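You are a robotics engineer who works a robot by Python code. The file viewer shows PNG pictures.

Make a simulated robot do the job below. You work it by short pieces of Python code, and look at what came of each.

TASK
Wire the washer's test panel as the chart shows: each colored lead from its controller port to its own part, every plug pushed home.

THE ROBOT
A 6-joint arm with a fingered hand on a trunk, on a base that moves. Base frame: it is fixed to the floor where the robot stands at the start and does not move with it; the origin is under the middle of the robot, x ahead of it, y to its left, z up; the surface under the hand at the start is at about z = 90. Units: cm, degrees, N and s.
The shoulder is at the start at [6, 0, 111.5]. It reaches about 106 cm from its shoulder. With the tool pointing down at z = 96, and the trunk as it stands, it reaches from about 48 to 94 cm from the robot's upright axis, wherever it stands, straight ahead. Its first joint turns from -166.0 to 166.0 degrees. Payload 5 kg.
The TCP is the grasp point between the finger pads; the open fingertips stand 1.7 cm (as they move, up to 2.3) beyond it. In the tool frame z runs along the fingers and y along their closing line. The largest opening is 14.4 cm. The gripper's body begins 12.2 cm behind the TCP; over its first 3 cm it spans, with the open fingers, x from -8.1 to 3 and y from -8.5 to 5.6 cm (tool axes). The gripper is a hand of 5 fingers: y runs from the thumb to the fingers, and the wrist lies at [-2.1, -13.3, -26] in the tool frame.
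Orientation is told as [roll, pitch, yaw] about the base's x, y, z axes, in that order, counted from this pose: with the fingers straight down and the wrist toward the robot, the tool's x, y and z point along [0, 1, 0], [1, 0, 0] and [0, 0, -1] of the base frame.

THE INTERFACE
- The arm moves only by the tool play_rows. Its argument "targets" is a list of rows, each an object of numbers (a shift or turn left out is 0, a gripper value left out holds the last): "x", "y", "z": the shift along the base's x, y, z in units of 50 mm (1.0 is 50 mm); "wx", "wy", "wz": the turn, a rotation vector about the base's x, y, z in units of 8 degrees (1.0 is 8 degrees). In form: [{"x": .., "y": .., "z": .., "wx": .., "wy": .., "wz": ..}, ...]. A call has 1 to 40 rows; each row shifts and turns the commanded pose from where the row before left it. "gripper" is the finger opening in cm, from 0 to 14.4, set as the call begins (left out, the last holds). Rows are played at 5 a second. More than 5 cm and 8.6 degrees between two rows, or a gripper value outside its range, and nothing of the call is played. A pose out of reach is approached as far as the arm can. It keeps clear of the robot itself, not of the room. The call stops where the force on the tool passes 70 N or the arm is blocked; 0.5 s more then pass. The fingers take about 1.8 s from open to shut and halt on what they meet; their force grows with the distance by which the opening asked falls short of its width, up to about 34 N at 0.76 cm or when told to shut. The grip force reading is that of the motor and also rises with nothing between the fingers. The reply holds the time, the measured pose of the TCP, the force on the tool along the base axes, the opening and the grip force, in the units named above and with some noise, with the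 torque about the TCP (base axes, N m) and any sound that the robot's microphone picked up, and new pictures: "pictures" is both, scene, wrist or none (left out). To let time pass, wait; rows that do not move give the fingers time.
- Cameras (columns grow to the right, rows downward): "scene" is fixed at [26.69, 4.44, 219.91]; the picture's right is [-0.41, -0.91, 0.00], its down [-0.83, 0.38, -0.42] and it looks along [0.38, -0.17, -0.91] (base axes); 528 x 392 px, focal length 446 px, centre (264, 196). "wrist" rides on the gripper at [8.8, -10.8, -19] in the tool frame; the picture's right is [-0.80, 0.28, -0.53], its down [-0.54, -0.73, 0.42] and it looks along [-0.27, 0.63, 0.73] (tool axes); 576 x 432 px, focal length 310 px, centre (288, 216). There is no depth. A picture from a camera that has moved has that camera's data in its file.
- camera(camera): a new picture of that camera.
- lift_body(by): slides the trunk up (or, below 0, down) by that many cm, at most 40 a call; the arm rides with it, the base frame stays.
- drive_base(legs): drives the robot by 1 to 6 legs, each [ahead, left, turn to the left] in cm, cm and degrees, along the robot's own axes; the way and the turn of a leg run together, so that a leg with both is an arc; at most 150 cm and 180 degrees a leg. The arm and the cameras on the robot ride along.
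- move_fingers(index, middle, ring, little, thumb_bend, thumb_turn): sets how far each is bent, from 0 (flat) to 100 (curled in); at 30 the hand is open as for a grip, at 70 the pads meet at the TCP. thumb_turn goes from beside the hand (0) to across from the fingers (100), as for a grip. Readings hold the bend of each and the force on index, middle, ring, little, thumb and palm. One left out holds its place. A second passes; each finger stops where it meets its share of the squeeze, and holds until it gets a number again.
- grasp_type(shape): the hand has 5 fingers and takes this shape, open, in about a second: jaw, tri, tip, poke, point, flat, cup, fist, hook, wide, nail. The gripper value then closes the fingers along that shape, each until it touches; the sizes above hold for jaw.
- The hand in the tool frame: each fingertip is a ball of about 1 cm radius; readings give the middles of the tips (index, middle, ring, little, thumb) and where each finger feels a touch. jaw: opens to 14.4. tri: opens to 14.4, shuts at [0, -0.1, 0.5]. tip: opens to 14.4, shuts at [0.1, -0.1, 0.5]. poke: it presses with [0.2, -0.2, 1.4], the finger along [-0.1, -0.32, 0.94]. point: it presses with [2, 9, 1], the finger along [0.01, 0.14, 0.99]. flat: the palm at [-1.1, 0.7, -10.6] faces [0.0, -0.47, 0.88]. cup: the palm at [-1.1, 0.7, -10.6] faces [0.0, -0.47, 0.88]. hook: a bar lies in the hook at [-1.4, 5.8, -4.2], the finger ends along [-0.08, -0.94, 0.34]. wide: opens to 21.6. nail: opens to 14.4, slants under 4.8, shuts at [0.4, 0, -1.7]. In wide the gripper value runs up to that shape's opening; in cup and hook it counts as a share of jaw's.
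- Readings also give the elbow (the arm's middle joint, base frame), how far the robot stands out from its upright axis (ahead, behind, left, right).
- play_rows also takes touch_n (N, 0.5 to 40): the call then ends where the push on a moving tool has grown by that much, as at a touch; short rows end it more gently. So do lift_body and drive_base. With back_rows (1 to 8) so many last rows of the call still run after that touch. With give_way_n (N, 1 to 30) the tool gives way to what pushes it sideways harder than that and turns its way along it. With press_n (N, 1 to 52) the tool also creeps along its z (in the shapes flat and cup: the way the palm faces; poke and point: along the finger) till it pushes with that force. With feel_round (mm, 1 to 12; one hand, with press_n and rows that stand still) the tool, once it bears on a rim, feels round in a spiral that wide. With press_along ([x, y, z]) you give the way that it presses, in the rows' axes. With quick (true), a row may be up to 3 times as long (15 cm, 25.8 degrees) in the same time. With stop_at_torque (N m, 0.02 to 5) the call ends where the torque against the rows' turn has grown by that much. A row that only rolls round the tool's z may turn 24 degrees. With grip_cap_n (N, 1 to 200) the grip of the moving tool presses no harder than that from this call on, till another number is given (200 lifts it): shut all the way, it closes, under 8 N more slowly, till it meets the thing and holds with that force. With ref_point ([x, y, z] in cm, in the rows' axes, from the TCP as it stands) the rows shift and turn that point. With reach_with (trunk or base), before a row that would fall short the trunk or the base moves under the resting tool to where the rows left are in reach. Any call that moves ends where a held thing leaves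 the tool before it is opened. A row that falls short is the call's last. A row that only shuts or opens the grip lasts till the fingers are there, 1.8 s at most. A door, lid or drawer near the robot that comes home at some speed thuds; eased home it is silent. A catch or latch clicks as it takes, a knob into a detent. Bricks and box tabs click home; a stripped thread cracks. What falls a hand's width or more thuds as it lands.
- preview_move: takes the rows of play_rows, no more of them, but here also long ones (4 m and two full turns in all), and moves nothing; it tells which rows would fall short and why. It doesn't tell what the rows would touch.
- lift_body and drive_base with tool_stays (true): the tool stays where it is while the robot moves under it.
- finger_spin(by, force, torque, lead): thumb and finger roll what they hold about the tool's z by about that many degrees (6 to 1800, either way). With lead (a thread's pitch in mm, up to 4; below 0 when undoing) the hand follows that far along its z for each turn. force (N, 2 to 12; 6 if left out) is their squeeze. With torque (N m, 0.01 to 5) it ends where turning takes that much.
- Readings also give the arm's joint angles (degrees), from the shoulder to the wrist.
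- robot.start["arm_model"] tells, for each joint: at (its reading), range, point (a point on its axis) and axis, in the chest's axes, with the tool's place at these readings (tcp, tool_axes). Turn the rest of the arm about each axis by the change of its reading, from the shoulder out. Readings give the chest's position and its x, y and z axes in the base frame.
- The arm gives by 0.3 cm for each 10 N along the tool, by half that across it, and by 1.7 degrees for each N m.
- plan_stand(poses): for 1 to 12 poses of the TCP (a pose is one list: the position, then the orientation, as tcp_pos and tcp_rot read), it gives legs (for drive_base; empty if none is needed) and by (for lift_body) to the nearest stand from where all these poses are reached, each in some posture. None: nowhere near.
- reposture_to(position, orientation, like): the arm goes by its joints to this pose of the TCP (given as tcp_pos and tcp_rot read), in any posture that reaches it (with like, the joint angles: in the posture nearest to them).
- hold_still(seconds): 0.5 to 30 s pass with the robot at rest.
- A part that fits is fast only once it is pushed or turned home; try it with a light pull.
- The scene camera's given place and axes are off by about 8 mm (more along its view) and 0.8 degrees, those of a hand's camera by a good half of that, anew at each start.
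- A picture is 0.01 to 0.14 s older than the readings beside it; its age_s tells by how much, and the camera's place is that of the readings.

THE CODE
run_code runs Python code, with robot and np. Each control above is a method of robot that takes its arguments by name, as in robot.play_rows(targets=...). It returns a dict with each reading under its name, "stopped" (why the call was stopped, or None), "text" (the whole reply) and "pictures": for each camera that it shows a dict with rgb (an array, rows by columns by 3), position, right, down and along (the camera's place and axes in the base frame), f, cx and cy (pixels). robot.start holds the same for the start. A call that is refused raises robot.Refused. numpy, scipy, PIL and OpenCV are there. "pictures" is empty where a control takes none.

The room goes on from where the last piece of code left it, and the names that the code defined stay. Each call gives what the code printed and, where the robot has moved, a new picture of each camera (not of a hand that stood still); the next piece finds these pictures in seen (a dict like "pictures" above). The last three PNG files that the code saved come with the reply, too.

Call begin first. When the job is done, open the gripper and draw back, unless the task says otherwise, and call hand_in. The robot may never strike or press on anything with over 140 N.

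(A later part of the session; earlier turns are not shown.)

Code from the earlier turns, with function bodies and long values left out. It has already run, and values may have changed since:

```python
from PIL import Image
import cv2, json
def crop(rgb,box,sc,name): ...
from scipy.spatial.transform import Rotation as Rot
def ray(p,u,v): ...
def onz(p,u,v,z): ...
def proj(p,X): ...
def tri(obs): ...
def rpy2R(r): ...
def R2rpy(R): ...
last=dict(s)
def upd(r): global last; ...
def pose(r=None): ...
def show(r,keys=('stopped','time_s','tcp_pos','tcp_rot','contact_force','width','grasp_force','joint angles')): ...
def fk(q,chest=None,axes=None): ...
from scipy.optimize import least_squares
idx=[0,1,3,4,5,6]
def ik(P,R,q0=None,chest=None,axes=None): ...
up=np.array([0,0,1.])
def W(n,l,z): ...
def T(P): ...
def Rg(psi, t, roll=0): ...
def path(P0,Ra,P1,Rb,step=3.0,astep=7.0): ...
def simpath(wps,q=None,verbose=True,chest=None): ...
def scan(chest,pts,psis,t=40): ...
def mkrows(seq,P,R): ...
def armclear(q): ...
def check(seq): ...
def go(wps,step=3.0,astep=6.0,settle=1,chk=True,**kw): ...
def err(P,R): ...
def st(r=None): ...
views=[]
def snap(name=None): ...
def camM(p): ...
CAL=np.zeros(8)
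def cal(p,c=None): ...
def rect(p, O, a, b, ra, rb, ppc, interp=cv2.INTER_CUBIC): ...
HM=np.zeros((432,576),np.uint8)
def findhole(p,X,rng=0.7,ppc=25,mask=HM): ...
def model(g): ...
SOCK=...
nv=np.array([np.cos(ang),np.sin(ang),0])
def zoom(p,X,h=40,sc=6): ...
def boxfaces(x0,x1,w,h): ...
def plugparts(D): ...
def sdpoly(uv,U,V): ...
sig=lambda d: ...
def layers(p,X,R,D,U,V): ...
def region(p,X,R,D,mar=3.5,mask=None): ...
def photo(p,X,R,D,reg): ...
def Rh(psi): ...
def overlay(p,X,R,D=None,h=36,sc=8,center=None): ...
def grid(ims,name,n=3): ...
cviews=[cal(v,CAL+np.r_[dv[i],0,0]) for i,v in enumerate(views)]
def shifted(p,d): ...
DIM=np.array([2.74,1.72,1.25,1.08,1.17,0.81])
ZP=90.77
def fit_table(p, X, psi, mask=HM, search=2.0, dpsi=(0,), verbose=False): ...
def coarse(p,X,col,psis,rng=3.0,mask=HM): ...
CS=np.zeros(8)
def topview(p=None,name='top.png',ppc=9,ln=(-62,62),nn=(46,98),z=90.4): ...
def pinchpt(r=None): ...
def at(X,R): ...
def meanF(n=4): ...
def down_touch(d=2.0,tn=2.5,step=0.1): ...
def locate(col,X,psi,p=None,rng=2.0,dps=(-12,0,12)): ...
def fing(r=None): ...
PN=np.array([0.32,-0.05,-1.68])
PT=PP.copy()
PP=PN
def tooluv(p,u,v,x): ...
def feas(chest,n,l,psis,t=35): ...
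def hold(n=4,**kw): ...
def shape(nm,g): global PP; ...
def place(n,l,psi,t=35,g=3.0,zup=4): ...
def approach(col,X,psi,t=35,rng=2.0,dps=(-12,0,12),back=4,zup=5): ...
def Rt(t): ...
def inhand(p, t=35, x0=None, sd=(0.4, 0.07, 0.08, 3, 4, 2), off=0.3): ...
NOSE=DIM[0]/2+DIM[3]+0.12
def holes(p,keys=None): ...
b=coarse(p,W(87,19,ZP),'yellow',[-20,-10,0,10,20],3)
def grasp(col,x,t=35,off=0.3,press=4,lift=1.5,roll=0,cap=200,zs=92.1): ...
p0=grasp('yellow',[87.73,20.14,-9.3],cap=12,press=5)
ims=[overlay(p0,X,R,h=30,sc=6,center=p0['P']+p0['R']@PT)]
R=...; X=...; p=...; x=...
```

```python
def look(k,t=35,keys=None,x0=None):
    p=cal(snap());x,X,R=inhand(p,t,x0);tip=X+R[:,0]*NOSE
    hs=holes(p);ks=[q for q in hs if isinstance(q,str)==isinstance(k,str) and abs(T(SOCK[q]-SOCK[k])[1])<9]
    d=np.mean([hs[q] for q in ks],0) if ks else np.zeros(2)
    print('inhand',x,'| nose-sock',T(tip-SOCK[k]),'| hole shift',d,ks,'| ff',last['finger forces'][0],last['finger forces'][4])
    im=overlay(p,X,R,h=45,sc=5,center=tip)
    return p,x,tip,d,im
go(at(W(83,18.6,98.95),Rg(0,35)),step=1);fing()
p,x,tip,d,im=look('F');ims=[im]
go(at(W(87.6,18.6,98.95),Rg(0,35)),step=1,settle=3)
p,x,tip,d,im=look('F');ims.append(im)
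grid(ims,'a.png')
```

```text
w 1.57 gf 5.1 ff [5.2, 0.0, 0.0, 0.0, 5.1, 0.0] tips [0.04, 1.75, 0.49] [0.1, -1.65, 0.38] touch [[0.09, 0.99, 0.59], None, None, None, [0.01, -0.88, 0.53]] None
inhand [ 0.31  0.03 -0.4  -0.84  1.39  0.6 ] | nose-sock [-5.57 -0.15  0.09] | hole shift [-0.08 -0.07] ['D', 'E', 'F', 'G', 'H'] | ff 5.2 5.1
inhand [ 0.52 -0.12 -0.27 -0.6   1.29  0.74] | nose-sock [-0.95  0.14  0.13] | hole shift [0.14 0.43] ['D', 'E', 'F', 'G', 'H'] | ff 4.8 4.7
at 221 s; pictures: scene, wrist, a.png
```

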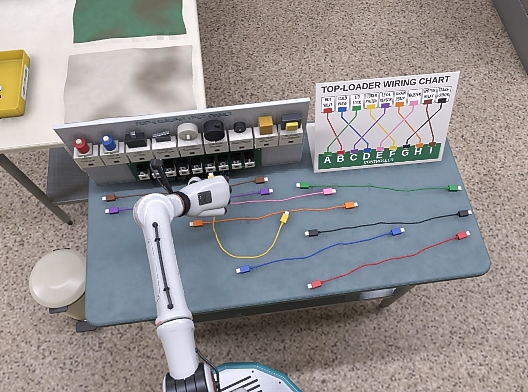

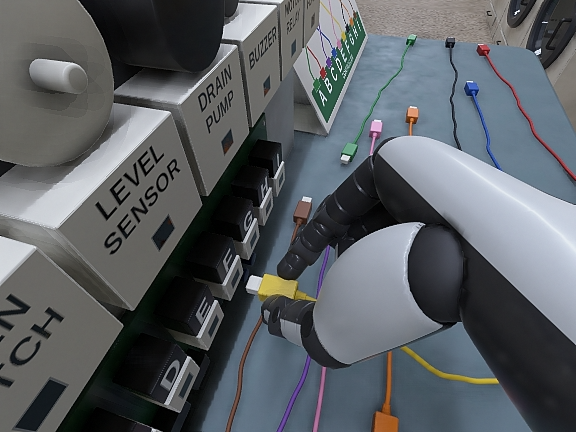

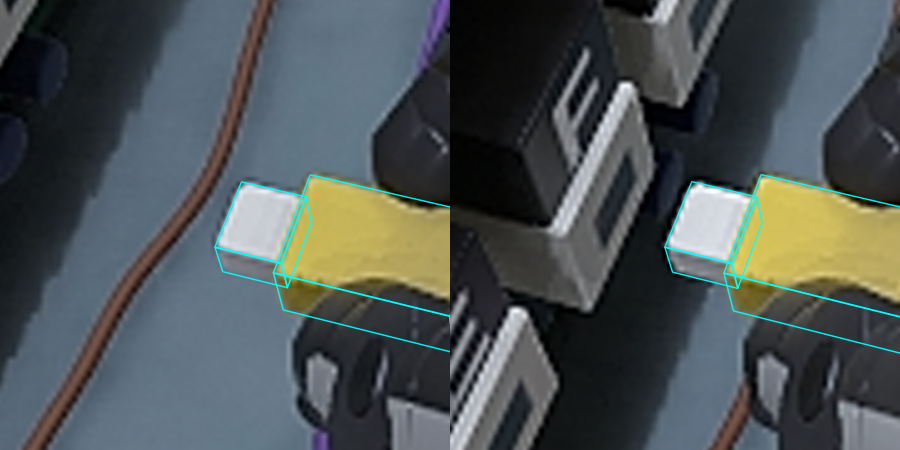

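```python
rel=np.array([np.r_[(v['position']-v['P'])@v['R'],np.degrees(Rot.from_matrix(v['R'].T@camM(v)).as_rotvec())] for v in views])
print(rel.mean(0),rel.std(0))
HE_t=rel[:,:3].mean(0);HE_R=Rot.from_matrix(np.array([v['R'].T@camM(v) for v in views])).mean().as_matrix()
HEc_t=HE_t+HE_R@CAL[:3];HEc_R=HE_R@Rot.from_rotvec(CAL[3:6]).as_matrix()
def tool_from_cam(p):
    p=dict(p);p['R']=camM(p)@HEc_R.T;p['P']=p['position']-p['R']@HEc_t;return p
USED=set()
def register(p,verbose=False,mask=HM):
    ob=[]
    for k in SOCK:
        if k in USED: continue
        h=findhole(p,SOCK[k],rng=0.8,mask=mask)
        if h: ob.append((SOCK[k],h[0]))
    if len(ob)<2: return tool_from_cam(p),0,np.zeros(6)
    f=lambda c:np.r_[np.concatenate([proj(cal(p,np.r_[c,0,0]),X)-uv for X,uv in ob])/.12,c[:3]/.12,c[3:]/.002]
    oo=least_squares(f,np.zeros(6),loss='soft_l1',x_scale='jac');q=cal(p,np.r_[oo.x,0,0])
    if verbose: print('reg',len(ob),T(q['position']-p['position']),np.degrees(oo.x[3:]),round((oo.fun[:-6]*.12).std(),2))
    return tool_from_cam(q),len(ob),oo.x
def look(k,t=35,x0=None):
    p,n,_=register(cal(snap()),True);x,X,R=inhand(p,t,x0);tip=X+R[:,0]*NOSE
    print('inhand',x,'| nose-sock',T(tip-SOCK[k]),'| axis',np.degrees(T(R[:,0])[1:]),'| pinch cam-read',T(p['P']+p['R']@PT-pinchpt()),'| ff',last['finger forces'][0],last['finger forces'][4])
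    return p,x,T(tip-SOCK[k]),overlay(p,X,R,h=45,sc=5,center=tip)
for i in range(4): p,x,e,im=look('F');print(T(pinchpt()),T(last['tcp_pos']))
```

```text
[  8.67 -10.83 -18.92 -35.02  45.93 142.23] [0.07 0.08 0.12 0.09 0.13 0.1 ]
reg 11 [-0.16  0.09  0.06] [-0.05  0.05  0.08] 0.04
inhand [ 0.37 -0.02 -0.3  -0.43  1.43  0.71] | nose-sock [-1.12  0.22  0.15] | axis [ 0.99 -1.43] | pinch cam-read [-0.02 -0.01  0.05] | ff 4.7 4.8
[87.53 18.83 98.94] [87.18 18.72 99.37]
reg 11 [-0.16  0.09  0.07] [-0.05  0.05  0.07] 0.05
inhand [ 0.39 -0.06 -0.38 -0.58  1.09  0.82] | nose-sock [-1.1   0.19  0.09] | axis [ 1.11 -1.09] | pinch cam-read [-0.02 -0.01  0.05] | ff 4.8 4.8
[87.53 18.83 98.94] [87.18 18.72 99.37]
reg 11 [-0.16  0.09  0.07] [-0.05  0.06  0.07] 0.05
inhand [ 0.39 -0.06 -0.37 -0.57  1.1   0.83] | nose-sock [-1.1   0.2   0.09] | axis [ 1.11 -1.1 ] | pinch cam-read [-0.02 -0.01  0.05] | ff 4.8 4.9
[87.53 18.83 98.94] [87.18 18.72 99.37]
reg 11 [-0.16  0.09  0.07] [-0.05  0.06  0.07] 0.05
inhand [ 0.37 -0.01 -0.29 -0.68  1.2   0.64] | nose-sock [-1.13  0.23  0.16] | axis [ 0.92 -1.21] | pinch cam-read [-0.02 -0.01  0.05] | ff 4.8 4.8
[87.53 18.83 98.94] [87.18 18.72 99.37]
at 223 s; pictures: scene, wrist
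```

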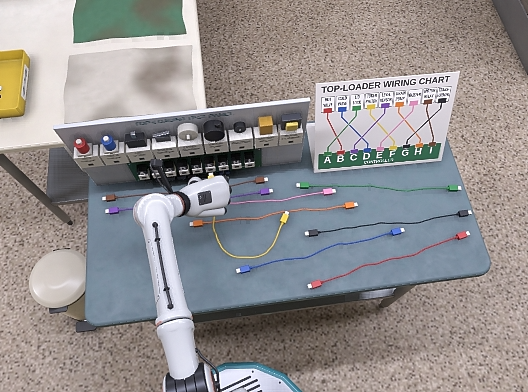

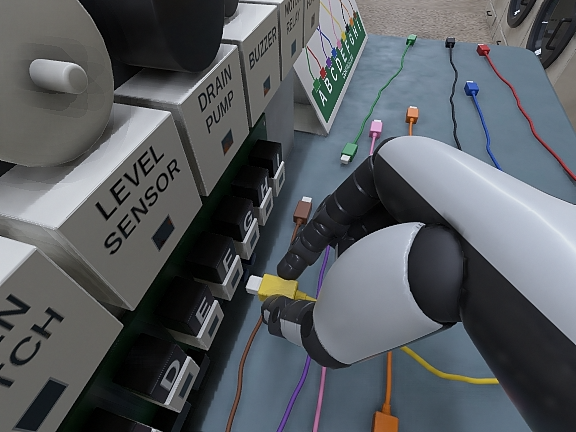

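```python
def rel(dn=0,dl=0,dz=0,n=None,settle=0,step=0.5,**kw):
    d=W(dn,dl,dz);n=n or max(1,int(np.ceil(np.linalg.norm(d)/step)))
    return upd(robot.play_rows(targets=[dict(x=float(d[0]/5/n),y=float(d[1]/5/n),z=float(d[2]/5/n))]*n+[{'x':0}]*settle,**kw))
def sounds(r):
    return [l for l in r['text'].split('\n') if 'sound' in l.lower() or 'click' in l.lower() or 'heard' in l.lower()]
rel(0.6,-0.18,-0.06,settle=2)
p,x,e,im=look('F');ims=[im]
for i in range(9):
    r=rel(0.2,settle=3,touch_n=5);F=T(r.get('mean force',r['contact_force']));print(i,T(pinchpt()),F,r['finger forces'][0],r['finger forces'][4],r['stopped'],sounds(r))
    if r['stopped'] or F[0]<-3: break
p,x,e,im=look('F');ims.append(im);grid(ims,'a.png')
```

```text
reg 11 [-0.14  0.01  0.01] [-0.07 -0.01  0.05] 0.06
inhand [ 0.37 -0.03 -0.3  -0.67  1.05  0.94] | nose-sock [-0.55 -0.    0.12] | axis [ 1.23 -1.04] | pinch cam-read [-0.05  0.03  0.07] | ff 4.8 4.8
0 [88.19 18.66 98.9 ] [0.37 0.09 0.13] 4.8 4.9 None []
1 [88.57 18.6  98.97] [0.12 0.04 0.05] 4.8 4.8 None []
2 [88.75 18.56 99.  ] [-1.04  0.46  0.23] 4.8 5.1 None []
3 [88.72 18.58 98.96] [-3.75  0.7   0.9 ] 9.8 10.9 None []
reg 10 [-0.02  0.07  0.05] [ 0.01 -0.06  0.07] 0.07
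inhand [ 0.24  0.02 -0.21  1.27  6.97  0.3 ] | nose-sock [-0.04 -0.02  0.01] | axis [ 0.65 -6.96] | pinch cam-read [ 0.02 -0.03  0.06] | ff 10.4 11.2
at 229 s; pictures: scene, wrist, a.png
```

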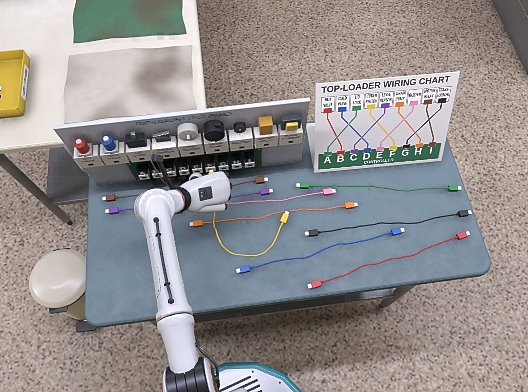

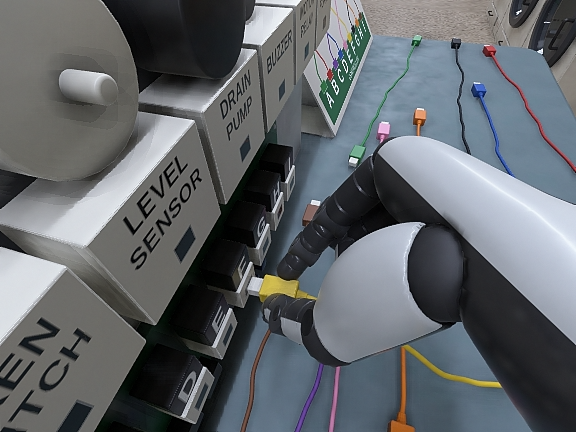

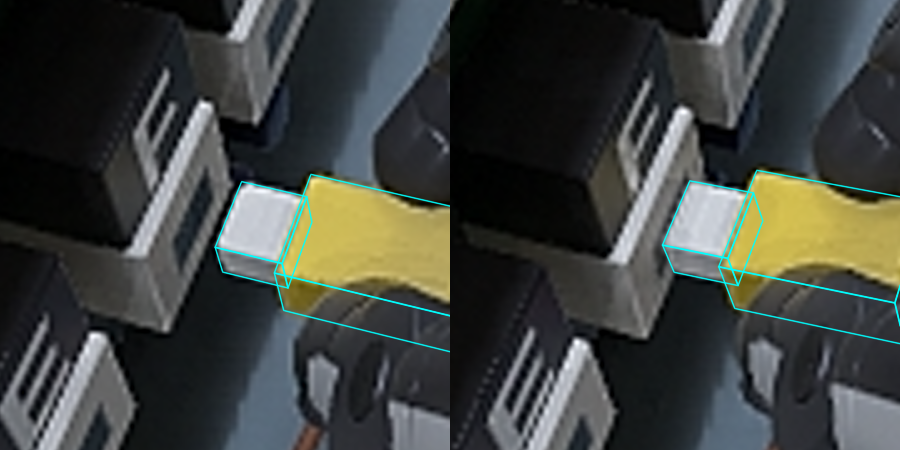

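```python
rel(-0.9,settle=3)
p,x,e,im=look('F');fing()
sc_p=cal(robot.camera(camera='scene')['pictures']['scene'],CS)
X=p['P']+p['R']@PT
grid([zoom(p,X+nv*2,40,8),zoom(sc_p,X,20,16)],'a.png')
```

```text
reg 10 [-0.04  0.03  0.08] [0.09 0.07 0.06] 0.1
inhand [ 0.38 -0.05 -0.41  1.96  2.01  0.54] | nose-sock [-0.59 -0.02 -0.11] | axis [ 0.83 -2.02] | pinch cam-read [-0.1   0.02  0.05] | ff 4.7 4.7
w 1.63 gf 5.8 ff [4.7, 0.0, 0.0, 0.0, 4.7, 0.1] tips [0.14, 1.78, 0.54] [0.09, -1.7, 0.41] touch [[0.14, 0.97, 0.61], None, None, None, [0.07, -0.82, 0.35]] None
at 231 s; pictures: scene, wrist, a.png
```

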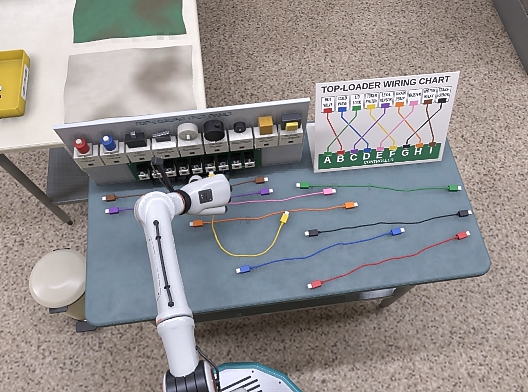

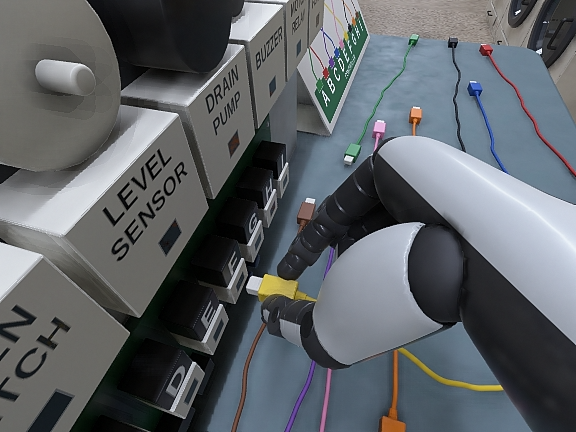

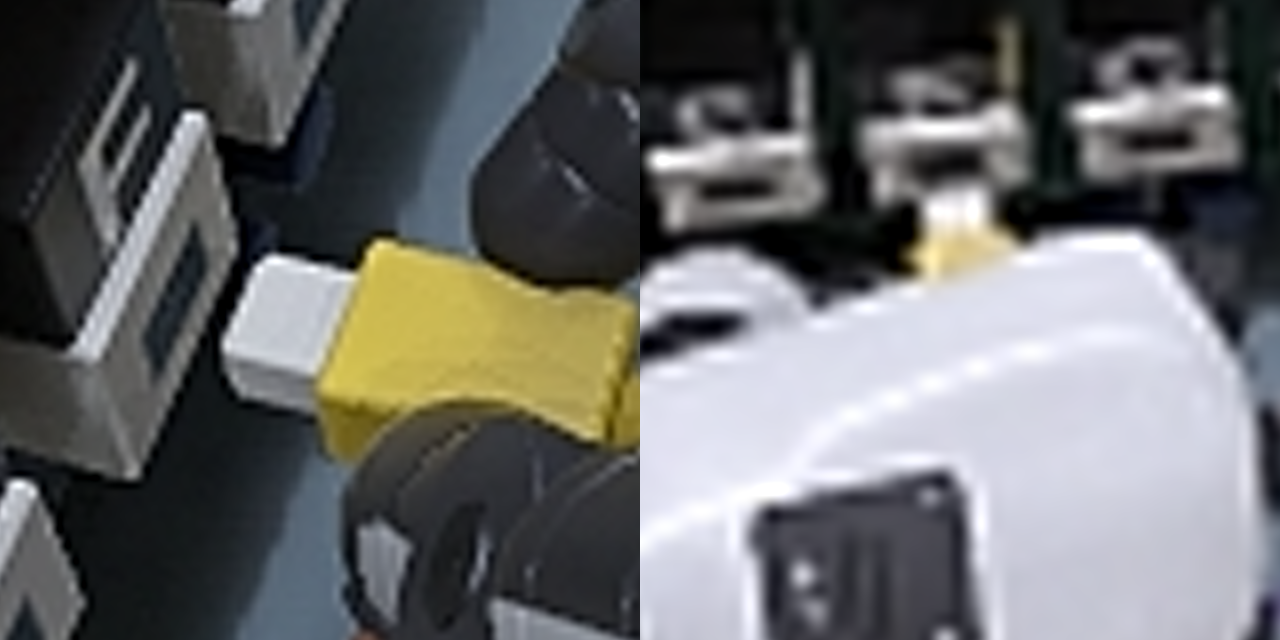

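```python
def creep(nsteps,d=0.2,fmax=3,tn=5):
    for i in range(nsteps):
        r=rel(d,settle=3,touch_n=tn);F=T(r.get('mean force',r['contact_force']));print(i,T(pinchpt()),F,r['finger forces'][0],r['finger forces'][4],r['stopped'],sounds(r))
        if r['stopped'] or F[0]<-fmax: break
rel(0.2,0.1,0.23,settle=2)
p,x,e,im=look('F');ims=[im]
creep(9)
p,x,e,im=look('F');ims.append(im);grid(ims,'a.png')
```

```text
reg 11 [-0.06  0.03  0.02] [ 0.02 -0.08  0.03] 0.08
inhand [ 0.34  0.02 -0.26  2.27  2.01  0.73] | nose-sock [-0.45  0.11  0.3 ] | axis [ 1.02 -2.01] | pinch cam-read [0.02 0.03 0.02] | ff 4.7 4.7
0 [88.4  18.63 99.07] [-0.35 -0.19 -0.24] 4.7 4.7 None []
1 [88.55 18.64 99.07] [0.02 0.34 0.02] 4.5 4.5 None []
2 [88.74 18.57 99.2 ] [-0.51  0.02  0.36] 4.7 4.7 None []
3 [88.89 18.66 99.12] [-2.52 -0.06  0.54] 10.2 10.1 None []
4 [89.13 18.61 99.21] [-3.27 -0.36  0.43] 10.9 10.9 None []
reg 10 [ 0.07  0.03 -0.08] [ 0.09 -0.08 -0.08] 0.09
inhand [ 0.24  0.   -0.26 -0.65 -0.28  4.64] | nose-sock [0.3  0.26 0.5 ] | axis [4.88 0.26] | pinch cam-read [-0.07  0.05  0.02] | ff 10.6 10.8
at 238 s; pictures: scene, wrist, a.png
```

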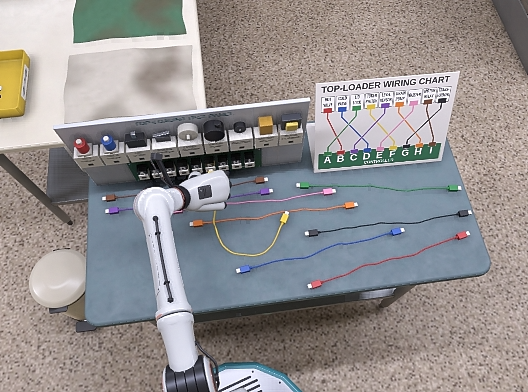

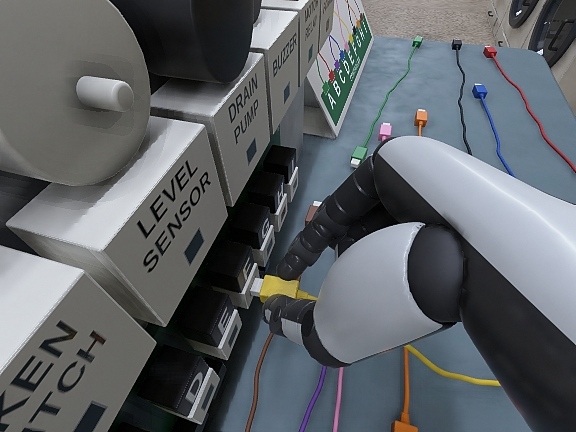

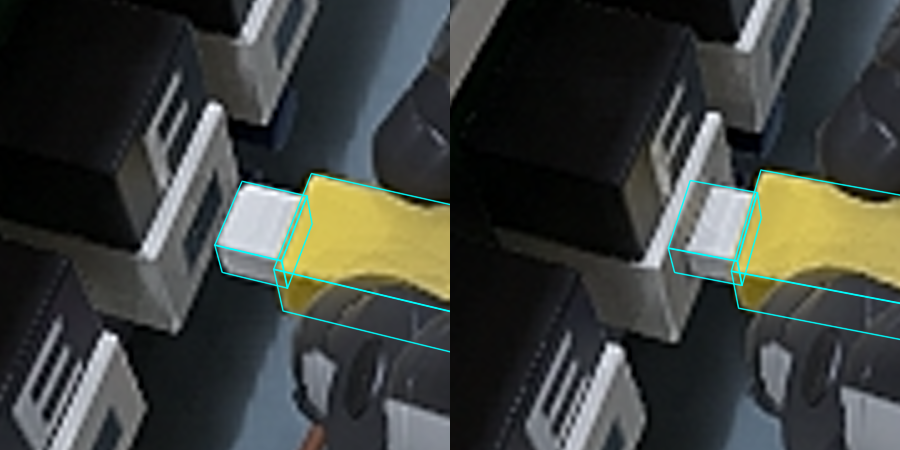

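```python
for i in range(4):
    r=rel(-0.25,settle=2);print(T(pinchpt()),T(r['mean force']),r['finger forces'][0])
rel(-1.5,settle=1)
p,x,e,im=look('F')
go([at(W(84,20,96),Rg(0,35)),at(W(76,32,94.5),Rg(45,35)),at(W(60,47,94),Rg(100,35))],step=1.5,astep=4);fing()
place(58,48,105,g=3.2,zup=7);topview();
```

```text
[88.98 18.58 99.09] [-1.7   0.42 -0.29] 4.8
[88.77 18.55 99.09] [ 0.56  0.53 -0.65] 4.7
[88.45 18.6  99.09] [0.04 0.22 0.11] 4.5
[88.12 18.68 99.12] [-0.56 -0.36 -0.09] 4.5
reg 11 [-0.08  0.02  0.13] [ 0.03 -0.06 -0.01] 0.04
inhand [ 0.38  0.   -0.32  1.42  1.37 -1.02] | nose-sock [-1.86  0.07  0.29] | axis [-0.73 -1.39] | pinch cam-read [0.15 0.09 0.03] | ff 4.5 4.6
w 1.63 gf 5.4 ff [5.1, 0.0, 0.1, 0.0, 4.9, 0.0] tips [0.13, 1.74, 0.64] [0.05, -1.86, 0.44] touch [[0.11, 0.91, 0.67], None, None, None, [-0.05, -0.92, 0.39]] None
placed at [58.09 47.87 91.32] True
at 257 s; pictures: scene, wrist, top.png
```

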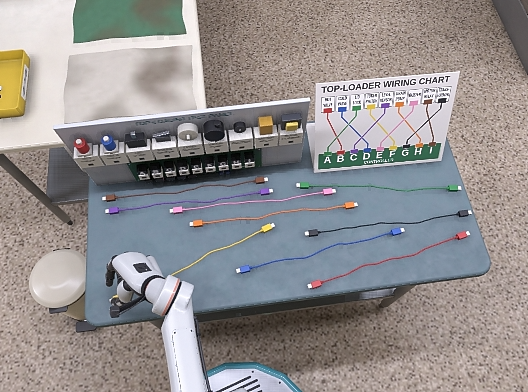

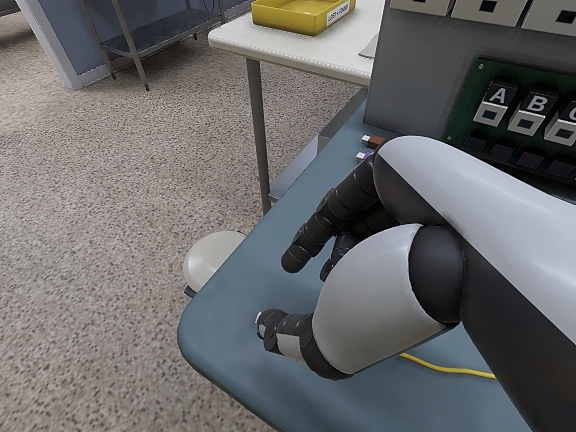

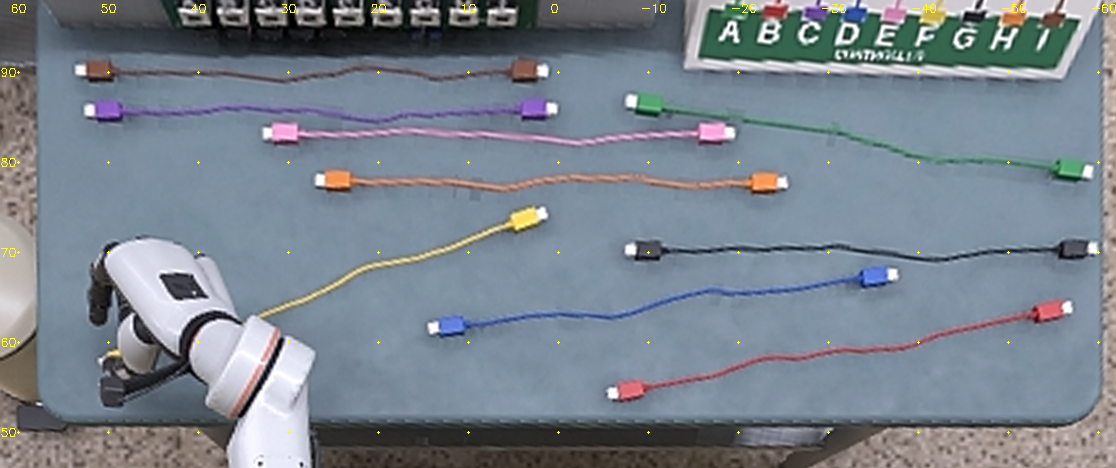

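```python
pw=cal(seen['wrist']);print('plate corner',T(onz(pw,367,121,90.14)))
go(at(W(78,50,98),Rg(70,35)))
go(at(W(86.5,47.5,96),Rg(58,35)),step=1.5,settle=2)
p,n,_=register(cal(snap()),True)
x,rm,sc_,p=locate('brown',W(89.8,50.9,ZP),90,p);print(x,rm,sc_)
x2,rm,sc_,p=locate('purple',W(85.4,49.9,ZP),90,p);print(x2,rm,sc_)
print(T(p['P']+p['R']@PT-pinchpt()))
```

```text
plate corner [95.97 54.84 90.14]
reg 4 [0.06 0.04 0.01] [-0.   -0.05  0.03] 0.02
[90.35 51.06 89.95] 0.5997147159964799 545.5459
[86.34 50.13 91.32] 0.6509639719441778 275.4351
[ 0.09  0.04 -0.07]
at 262 s; pictures: scene, wrist
```

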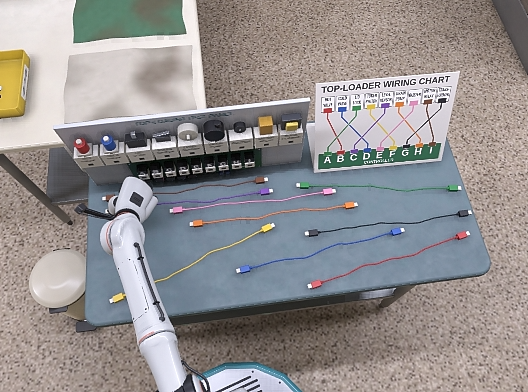

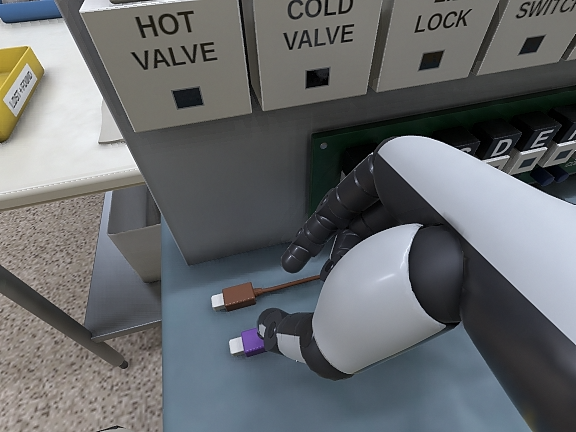

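```python
grid([overlay(p,W(x[0],x[1],ZP),Rh(x[2]),h=45,sc=5),overlay(p,W(89.81,50.9,ZP),Rh(90),h=45,sc=5),overlay(cviews[12],W(89.81,50.9,ZP),Rh(90),h=45,sc=5)],'a.png')
print(T(p['position']),T(cviews[12]['position']))
u=proj(p,W(x[0],x[1],ZP));u2=proj(cviews[12],W(89.81,50.9,ZP));print(T(tri([(p,*u),(cviews[12],*u2)])[0]))
for i in (0,8,9,10,12,13): print(i,T(cviews[i]['position']),locate('brown',W(89.8,50.9,ZP),90,views[i])[:3])
```

```text
[ 76.33  49.49 118.32] [ 65.97  42.48 123.58]
[91.08 51.24 89.16]
0 [ 57.64   7.47 133.  ] (array([89.77, 50.86, 89.05]), np.float64(0.6361788464130441), np.float32(436.53592))
8 [ 66.2   16.94 119.96] (array([89.81, 50.71, 89.66]), np.float64(0.6392694551544865), np.float32(437.57904))
9 [ 65.76  34.11 123.1 ] (array([89.92, 50.94, 89.6 ]), np.float64(0.5795271266697299), np.float32(533.8818))
10 [ 62.63  33.65 121.39] (array([89.84, 50.95, 90.12]), np.float64(0.6441185141092545), np.float32(494.17447))
12 [ 65.97  42.48 123.58] (array([89.82, 51.  , 89.93]), np.float64(0.5453589291193525), np.float32(478.22247))
13 [ 60.44  23.68 123.63] (array([89.7 , 50.97, 89.92]), np.float64(0.6444893589259394), np.float32(486.13193))
at 262 s; pictures: a.png
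```

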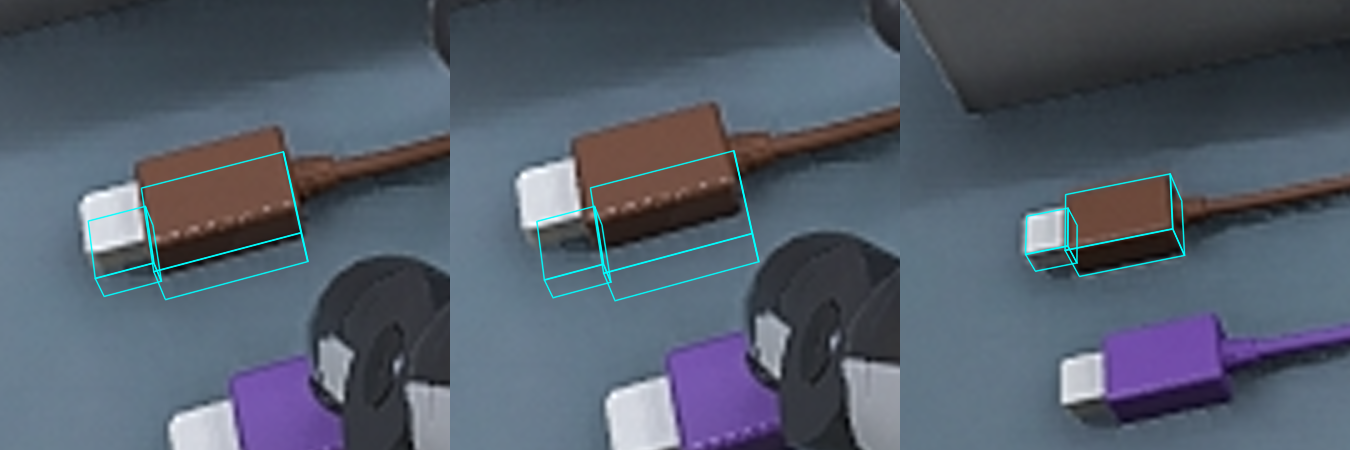

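```python
def see(verbose=False):
    return register(cal(snap()),verbose)[0]
def locate(col,X,psi,p=None,rng=2.0,dps=(-12,0,12)):
    p=p or see()
    b=coarse(p,X,col,[psi+d for d in dps],rng)
    f=fit_table(p,b[1],b[2])
    return f[0],f[1],b[0],p
x,rm,sc_,p=locate('brown',W(89.8,50.9,ZP),90);print(x,rm,sc_)
R=Rg(62,35);Xg=W(x[0]+0.2,x[1]-0.2,0)
go(at(Xg+up*94,R),step=1,gripper=3.1,touch_n=6);st()
go(at(Xg+up*92.2,R),step=.5,touch_n=4,settle=2);st();fing()
r=down_touch(1.3,3);print(T(pinchpt()),r['stopped']);fing()
p=see();grid([zoom(p,pinchpt(),70,5)],'a.png')
```

```text
[89.85 50.96 90.14] 0.5218642346348394 482.76517
t 265.4 TCP [90.1  50.41 94.45] F [-0.21  0.36  0.3 ] w 3.16 gf 0.0 q [ -3.  21.  80. -24.  37.  59.] stop None
t 266.9 TCP [89.79 50.42 92.43] F [ 0.15 -0.15 -0.41] w 3.16 gf 0.0 q [ -3.  21.  82. -23.  33.  60.] stop None
w 3.16 gf 0.0 ff [0.0, 0.1, 0.0, 0.0, 0.0, 0.0] tips [0.08, 2.64, 0.6] [0.03, -2.73, 0.53] touch None None
[90.05 50.76 91.44] stopped in row 11: the force on the tool changed by as much as was asked; the commanded pose now lies on the row's line, as far along as the tool got
w 3.35 gf 0.0 ff [0.1, 0.0, 0.1, 0.0, 0.2, 0.0] tips [0.08, 2.64, 0.6] [-0.01, -2.66, 0.46] touch None stopped in row 11: the force on the tool changed by as much as was asked; the commanded pose now lies on the row's line, as far along as the tool got
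at 270 s; pictures: scene, wrist, a.png
```

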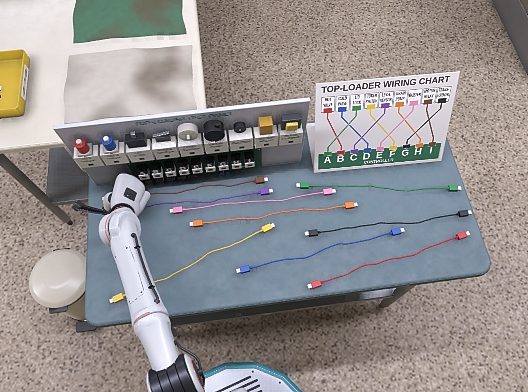

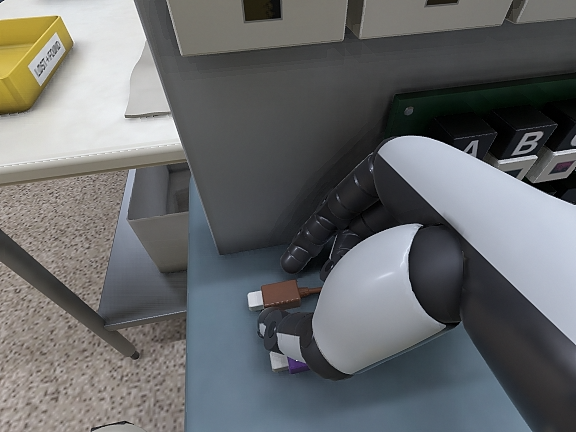

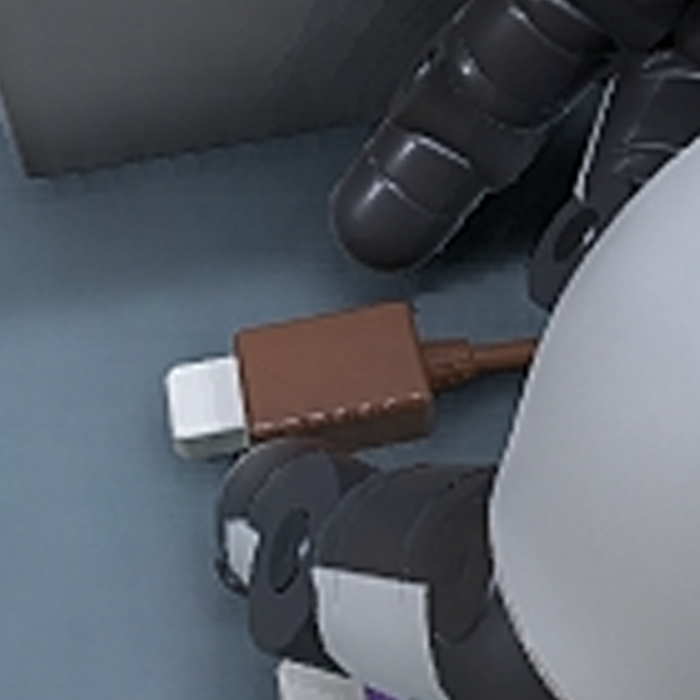

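```python
rel(-0.1,0.3,0.05,settle=1)
hold(8,gripper=0,grip_cap_n=12,press_n=4,press_along=[0,0,-1]);fing()
p=see();ims=[zoom(p,pinchpt(),45,5)]
rel(0,0,2.8,step=.5,settle=1);fing()
p=see();ims.append(zoom(p,pinchpt(),45,5));grid(ims,'a.png')
```

```text
w 1.65 gf 12.0 ff [9.9, 0.1, 0.0, 0.0, 12.6, 0.0] tips [0.17, 1.72, 0.54] [0.09, -1.7, 0.41] touch [[-0.08, 1.0, 0.43], None, None, None, [0.1, -0.98, 0.67]] None
w 1.65 gf 11.8 ff [9.5, 0.0, 0.0, 0.0, 9.4, 0.0] tips [0.17, 1.72, 0.54] [0.02, -1.58, 0.4] touch [[0.04, 1.08, 0.53], None, None, None, [0.06, -0.74, 0.55]] None
at 276 s; pictures: scene, wrist, a.png
```

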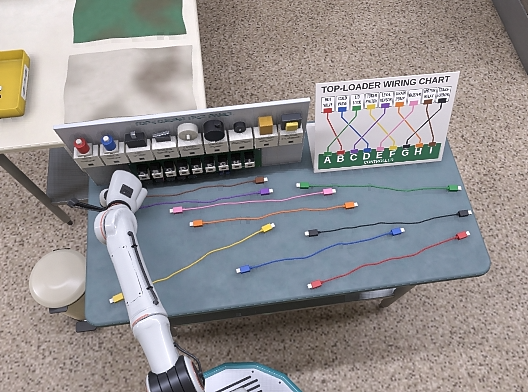

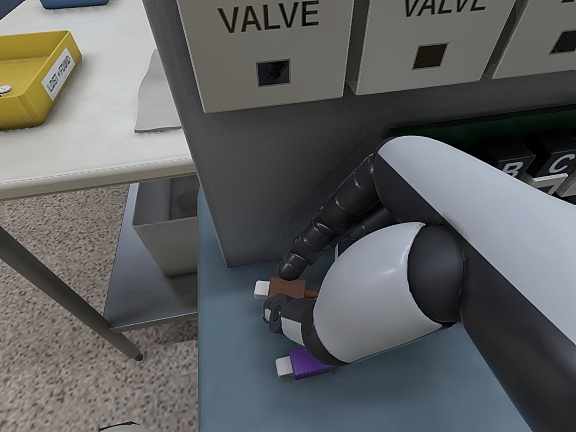

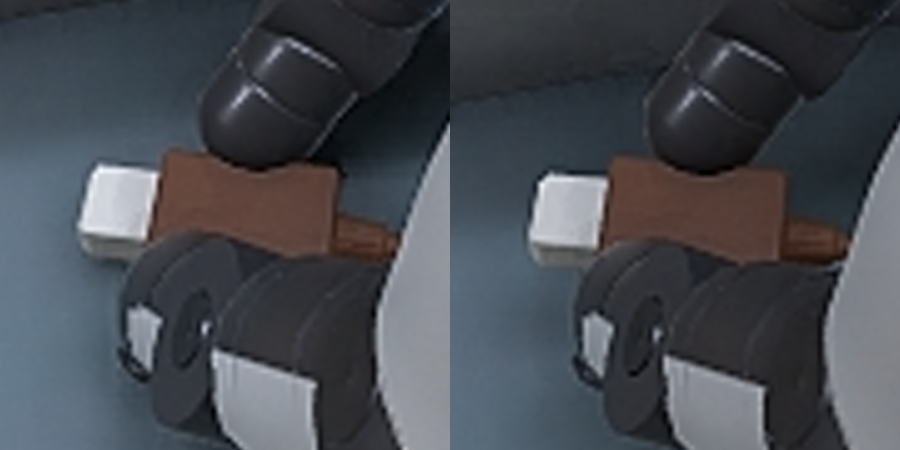

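```python
go([at(W(86,50.5,96),Rg(68,35)),at(W(79,49.5,95),Rg(88,35))],step=1.2,astep=4);fing()
place(78.6,49.5,90,g=3.2,zup=7)
go(at(W(72,45,99),Rg(95,35)))
shape('nail',2.9)
x,im=approach('brown',W(78.6,49.7,ZP),98);grid([im],'a.png');topview();
```

```text
w 1.65 gf 12.2 ff [9.2, 0.0, 0.0, 0.0, 9.2, 0.0] tips [0.17, 1.72, 0.54] [0.09, -1.58, 0.44] touch [[0.04, 1.08, 0.44], None, None, None, [0.08, -0.79, 0.5]] None
placed at [78.56 49.38 91.37] True
brown at [78.74 49.2  99.92] rms 0.56 score 476
at 295 s; pictures: scene, wrist, a.png, top.png
```

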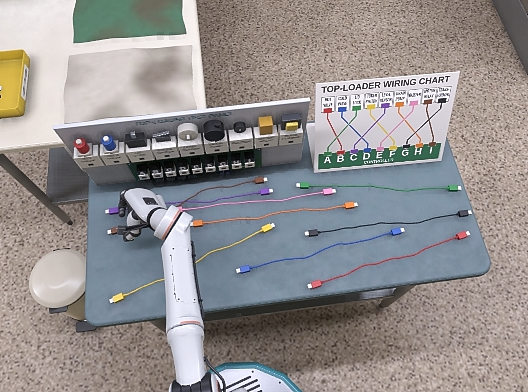

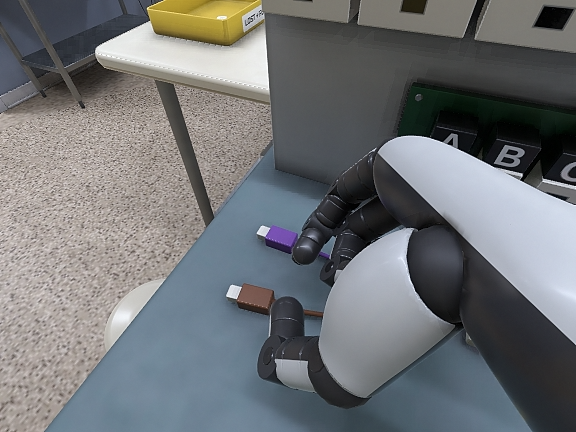

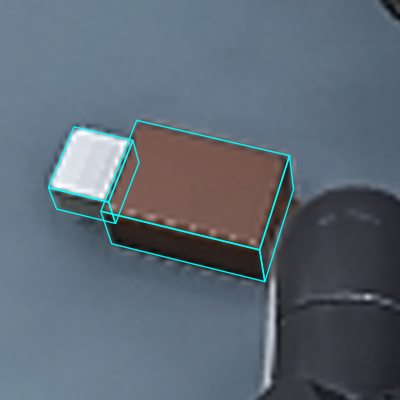

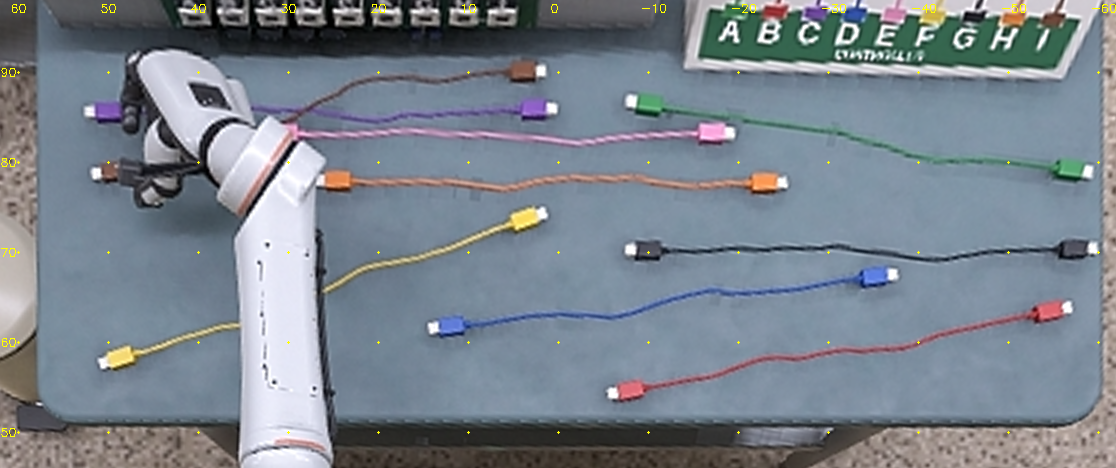

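```python
def grasp(col,x,t=35,off=0.3,press=4,lift=1.5,cap=12,zs=92.1):
    global ZC
    psi=x[2];h=Rh(psi)[:,0];R=Rg(psi,t);Xg=W(x[0],x[1],0)-off*h
    go(at(Xg+up*93.6,R),settle=1,touch_n=8)
    go(at(Xg+up*zs,R),settle=2,step=.6,touch_n=5);e=err(*at(Xg+up*zs,R))
    if np.abs(e[:2]).max()>0.15: go(at(Xg+up*(zs-.1),R),settle=2,touch_n=5)
    down_touch(1.4,3);z1=pinchpt()[2]
    if z1>(91.45 if PP is PN else 91.7): fing();raise RuntimeError(f'touched high {z1:.2f}')
    hold(8,gripper=0,grip_cap_n=cap,press_n=press,press_along=[0,0,-1]);z2=pinchpt()[2];print('touch z',round(z1,2),'closed z',round(z2,2),T(pinchpt()-Xg)[:2]);fing()
    p0=see();ZC=z2
    rel(0,0,lift,step=.5,settle=2);fing()
    if last['width']<0.9: raise RuntimeError('no plug')
    return p0
p0=grasp('brown',x,cap=22,press=3,lift=4)
def sim(wps,chest=None,q=None):
    q=np.array(last['joint angles'] if q is None else q,float);P,R=pose()
    if chest is not None: q,e=ik(P,R,q,chest)
    for P1,R1 in wps:
        em=0;m5=999;jump=0
        for pp,rr in path(P,R,P1,R1,2,4):
            q2,e=ik(pp,rr,q,chest);jump=max(jump,np.abs(q2-q).max());q=q2;em=max(em,e);m5=min(m5,abs(q[5]))
        P,R=P1,R1;print(T(P1+R1@PP),'q',np.round(q[idx]),'err',round(em,2),'m5',round(m5),'jump',round(jump))
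A=lambda n,l,z,psi,t=35: at(W(n,l,z),Rg(psi,t))
wps=[A(79,40,110,100),A(79,27,123,100),A(79,17,132,95),A(72,28,135,30),A(69,30,135,-45),A(76,21,120,-45),A(82,11,104,-40),A(86,6.6,99,0)]
for cz in (96,106):
    print(cz);sim(wps,np.array([16.1,18.1,cz]))
```

```text
touch z 91.18 closed z 91.08 [ 0.06 -0.1 ]
w 1.17 gf 22.7 ff [20.3, 0.1, 0.0, 0.0, 22.9, 0.1] tips [0.45, 1.5, -1.6] [0.41, -1.89, -1.85] touch [[0.22, 0.92, -1.27], None, None, None, [0.12, -1.24, -1.31]] None
w 1.06 gf 9.8 ff [9.6, 0.0, 0.0, 0.0, 9.7, 0.0] tips [0.4, 1.45, -1.54] [0.26, -1.88, -1.82] touch [[0.4, 0.69, -1.6], None, None, None, [0.38, -1.09, -1.64]] None
96
[ 79.  40. 110.] q [ 18.  12.  85.  27.  65. -34.] err 0.0 m5 43 jump 3
[ 79.  27. 123.] q [ 32.  20.  57.  14.  95. -41.] err 0.0 m5 67 jump 4
[ 79.  17. 132.] q [ 41.  39.  12.   3. 123. -40.] err 1.13 m5 98 jump 16
[ 72.  28. 135.] q [  4.  32.   2. -81. 140.  13.] err 6.5 m5 122 jump 10
[ 69.  30. 135.] q [ -12.   17.   50. -131.  164.   68.] err 8.48 m5 133 jump 47
[ 76.  21. 120.] q [  -1.   31.   44. -125.  164.   70.] err 7.57 m5 164 jump 2
[ 82.  11. 104.] q [  9.  31.  67. -85. 112. 115.] err 0.0 m5 112 jump 8
[86.   6.6 99. ] q [ 20.  17.  94. -67.  53. 115.] err 0.0 m5 53 jump 6
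106
[ 79.  40. 110.] q [ 18.  15.  96.  38.  54. -44.] err 0.0 m5 36 jump 4
[ 79.  27. 123.] q [ 32.  16.  76.  23.  81. -47.] err 0.0 m5 56 jump 3
[ 79.  17. 132.] q [ 41.  23.  54.  14.  99. -46.] err 0.0 m5 83 jump 4
[ 72.  28. 135.] q [  4. -11.  90. -50.  73.  69.] err 0.0 m5 60 jump 9
[ 69.  30. 135.] q [ -12.   18.   60. -124.  164.   79.] err 4.37 m5 77 jump 9
[ 76.  21. 120.] q [ -1.  27.  64. -98. 137. 105.] err 3.46 m5 137 jump 8
[ 82.  11. 104.] q [  9.  34.  77. -80. 101. 130.] err 0.0 m5 101 jump 5
[86.   6.6 99. ] q [ 20.  23. 100. -76.  45. 133.] err 0.0 m5 45 jump 6
at 306 s; pictures: scene, wrist
```

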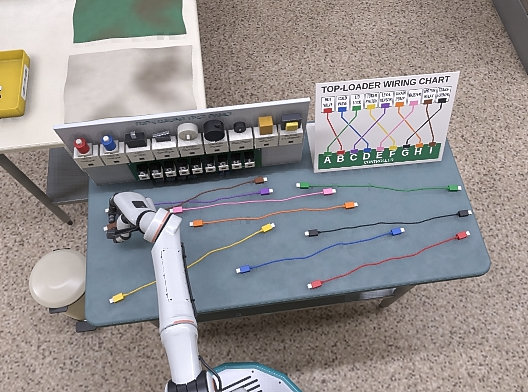

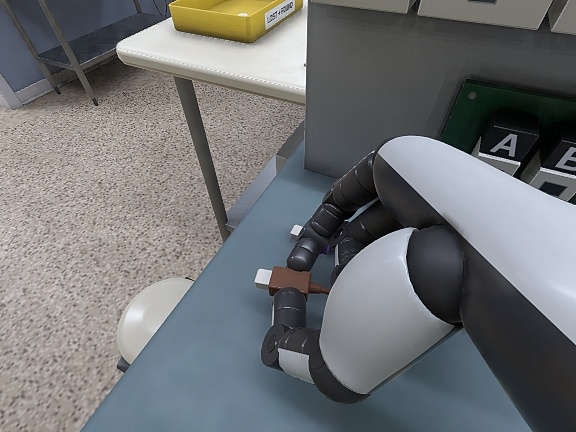

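```python
def trunk(by,**kw):
    r=upd(robot.lift_body(by=by,**kw))
    if r['stopped']: print('trunk',r['stopped'])
    return r
def scene(): return cal(robot.camera(camera='scene')['pictures']['scene'],CS)
def scrop(p=None,box=(70,90,370,330),sc=2):
    p=p or scene();im=Image.fromarray(p['rgb']).crop(box);return np.array(im.resize((im.width*sc,im.height*sc),Image.LANCZOS))
go(A(79,43,103,100),step=1.5);trunk(7)
go(A(79,34,110,100),step=1.5);trunk(8);fing()
ims=[scrop()]
go(A(79,26,118,100),step=1.5);trunk(7)
go(A(79,19,125,100),step=1.5);trunk(8);fing();st()
ims.append(scrop());grid(ims,'a.png')
```

```text
w 1.08 gf 10.3 ff [10.4, 0.0, 0.1, 0.0, 10.3, 0.1] tips [0.4, 1.45, -1.54] [0.26, -1.88, -1.82] touch [[0.24, 0.65, -1.49], None, None, None, [0.28, -0.97, -1.69]] None
w 1.09 gf 9.3 ff [9.9, 0.0, 0.0, 0.0, 10.0, 0.0] tips [0.4, 1.45, -1.54] [0.31, -1.97, -1.84] touch [[0.43, 0.79, -1.53], None, None, None, [0.23, -0.95, -1.72]] None
t 320.5 TCP [ 78.82  19.77 131.42] F [-0.03  0.1   0.2 ] w 1.09 gf 9.3 q [ 39.  20.  71.  22.  89. -55.] stop None
at 321 s; pictures: scene, wrist, a.png
```

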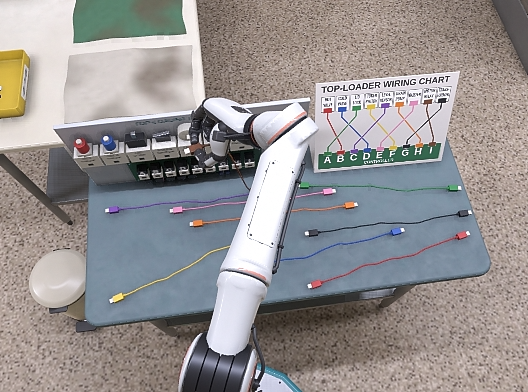

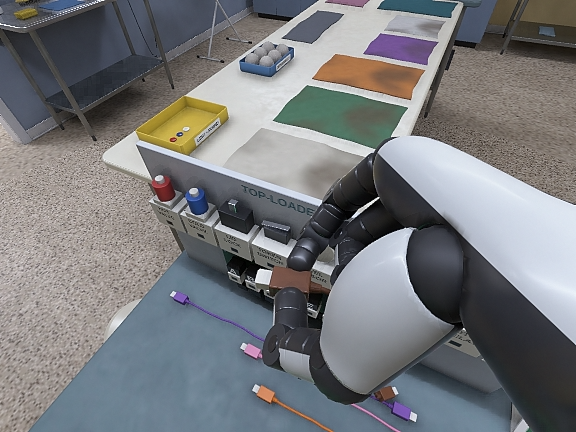

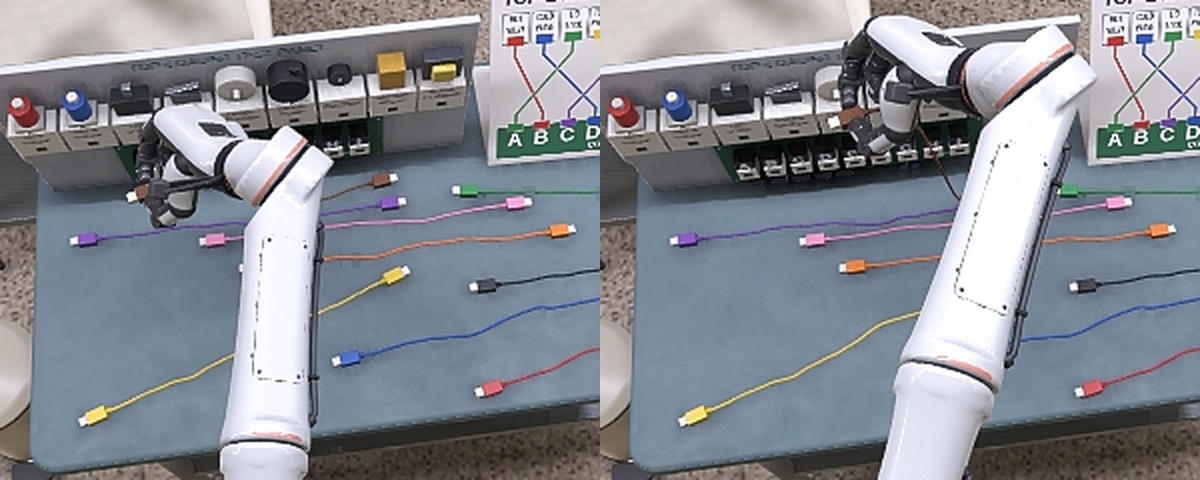

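```python
go(A(78,18,140,100),step=1.0,settle=4);fing()
pa=see();ims=[scrop()]
sim([A(72,24,140,60),A(70,26,140,0),A(69,27,140,-20),A(69,29,140,-40)])
grid(ims,'a.png')
```

```text
w 1.09 gf 10.1 ff [10.0, 0.0, 0.1, 0.0, 10.0, 0.0] tips [0.4, 1.45, -1.54] [0.31, -1.97, -1.84] touch [[0.44, 0.8, -1.61], None, None, None, [0.3, -0.95, -1.72]] None
[ 72.  24. 140.] q [ 27. -12.  98.   4.  56.  10.] err 0.0 m5 56 jump 8
[ 70.  26. 140.] q [ -7.  -6.  92. -77.  98.  97.] err 0.0 m5 53 jump 9
[ 69.  27. 140.] q [-11.   5.  81. -93. 125.  98.] err 0.0 m5 103 jump 6
[ 69.  29. 140.] q [ -12.   19.   62. -122.  164.   79.] err 0.19 m5 131 jump 10
at 326 s; pictures: scene, wrist, a.png
```

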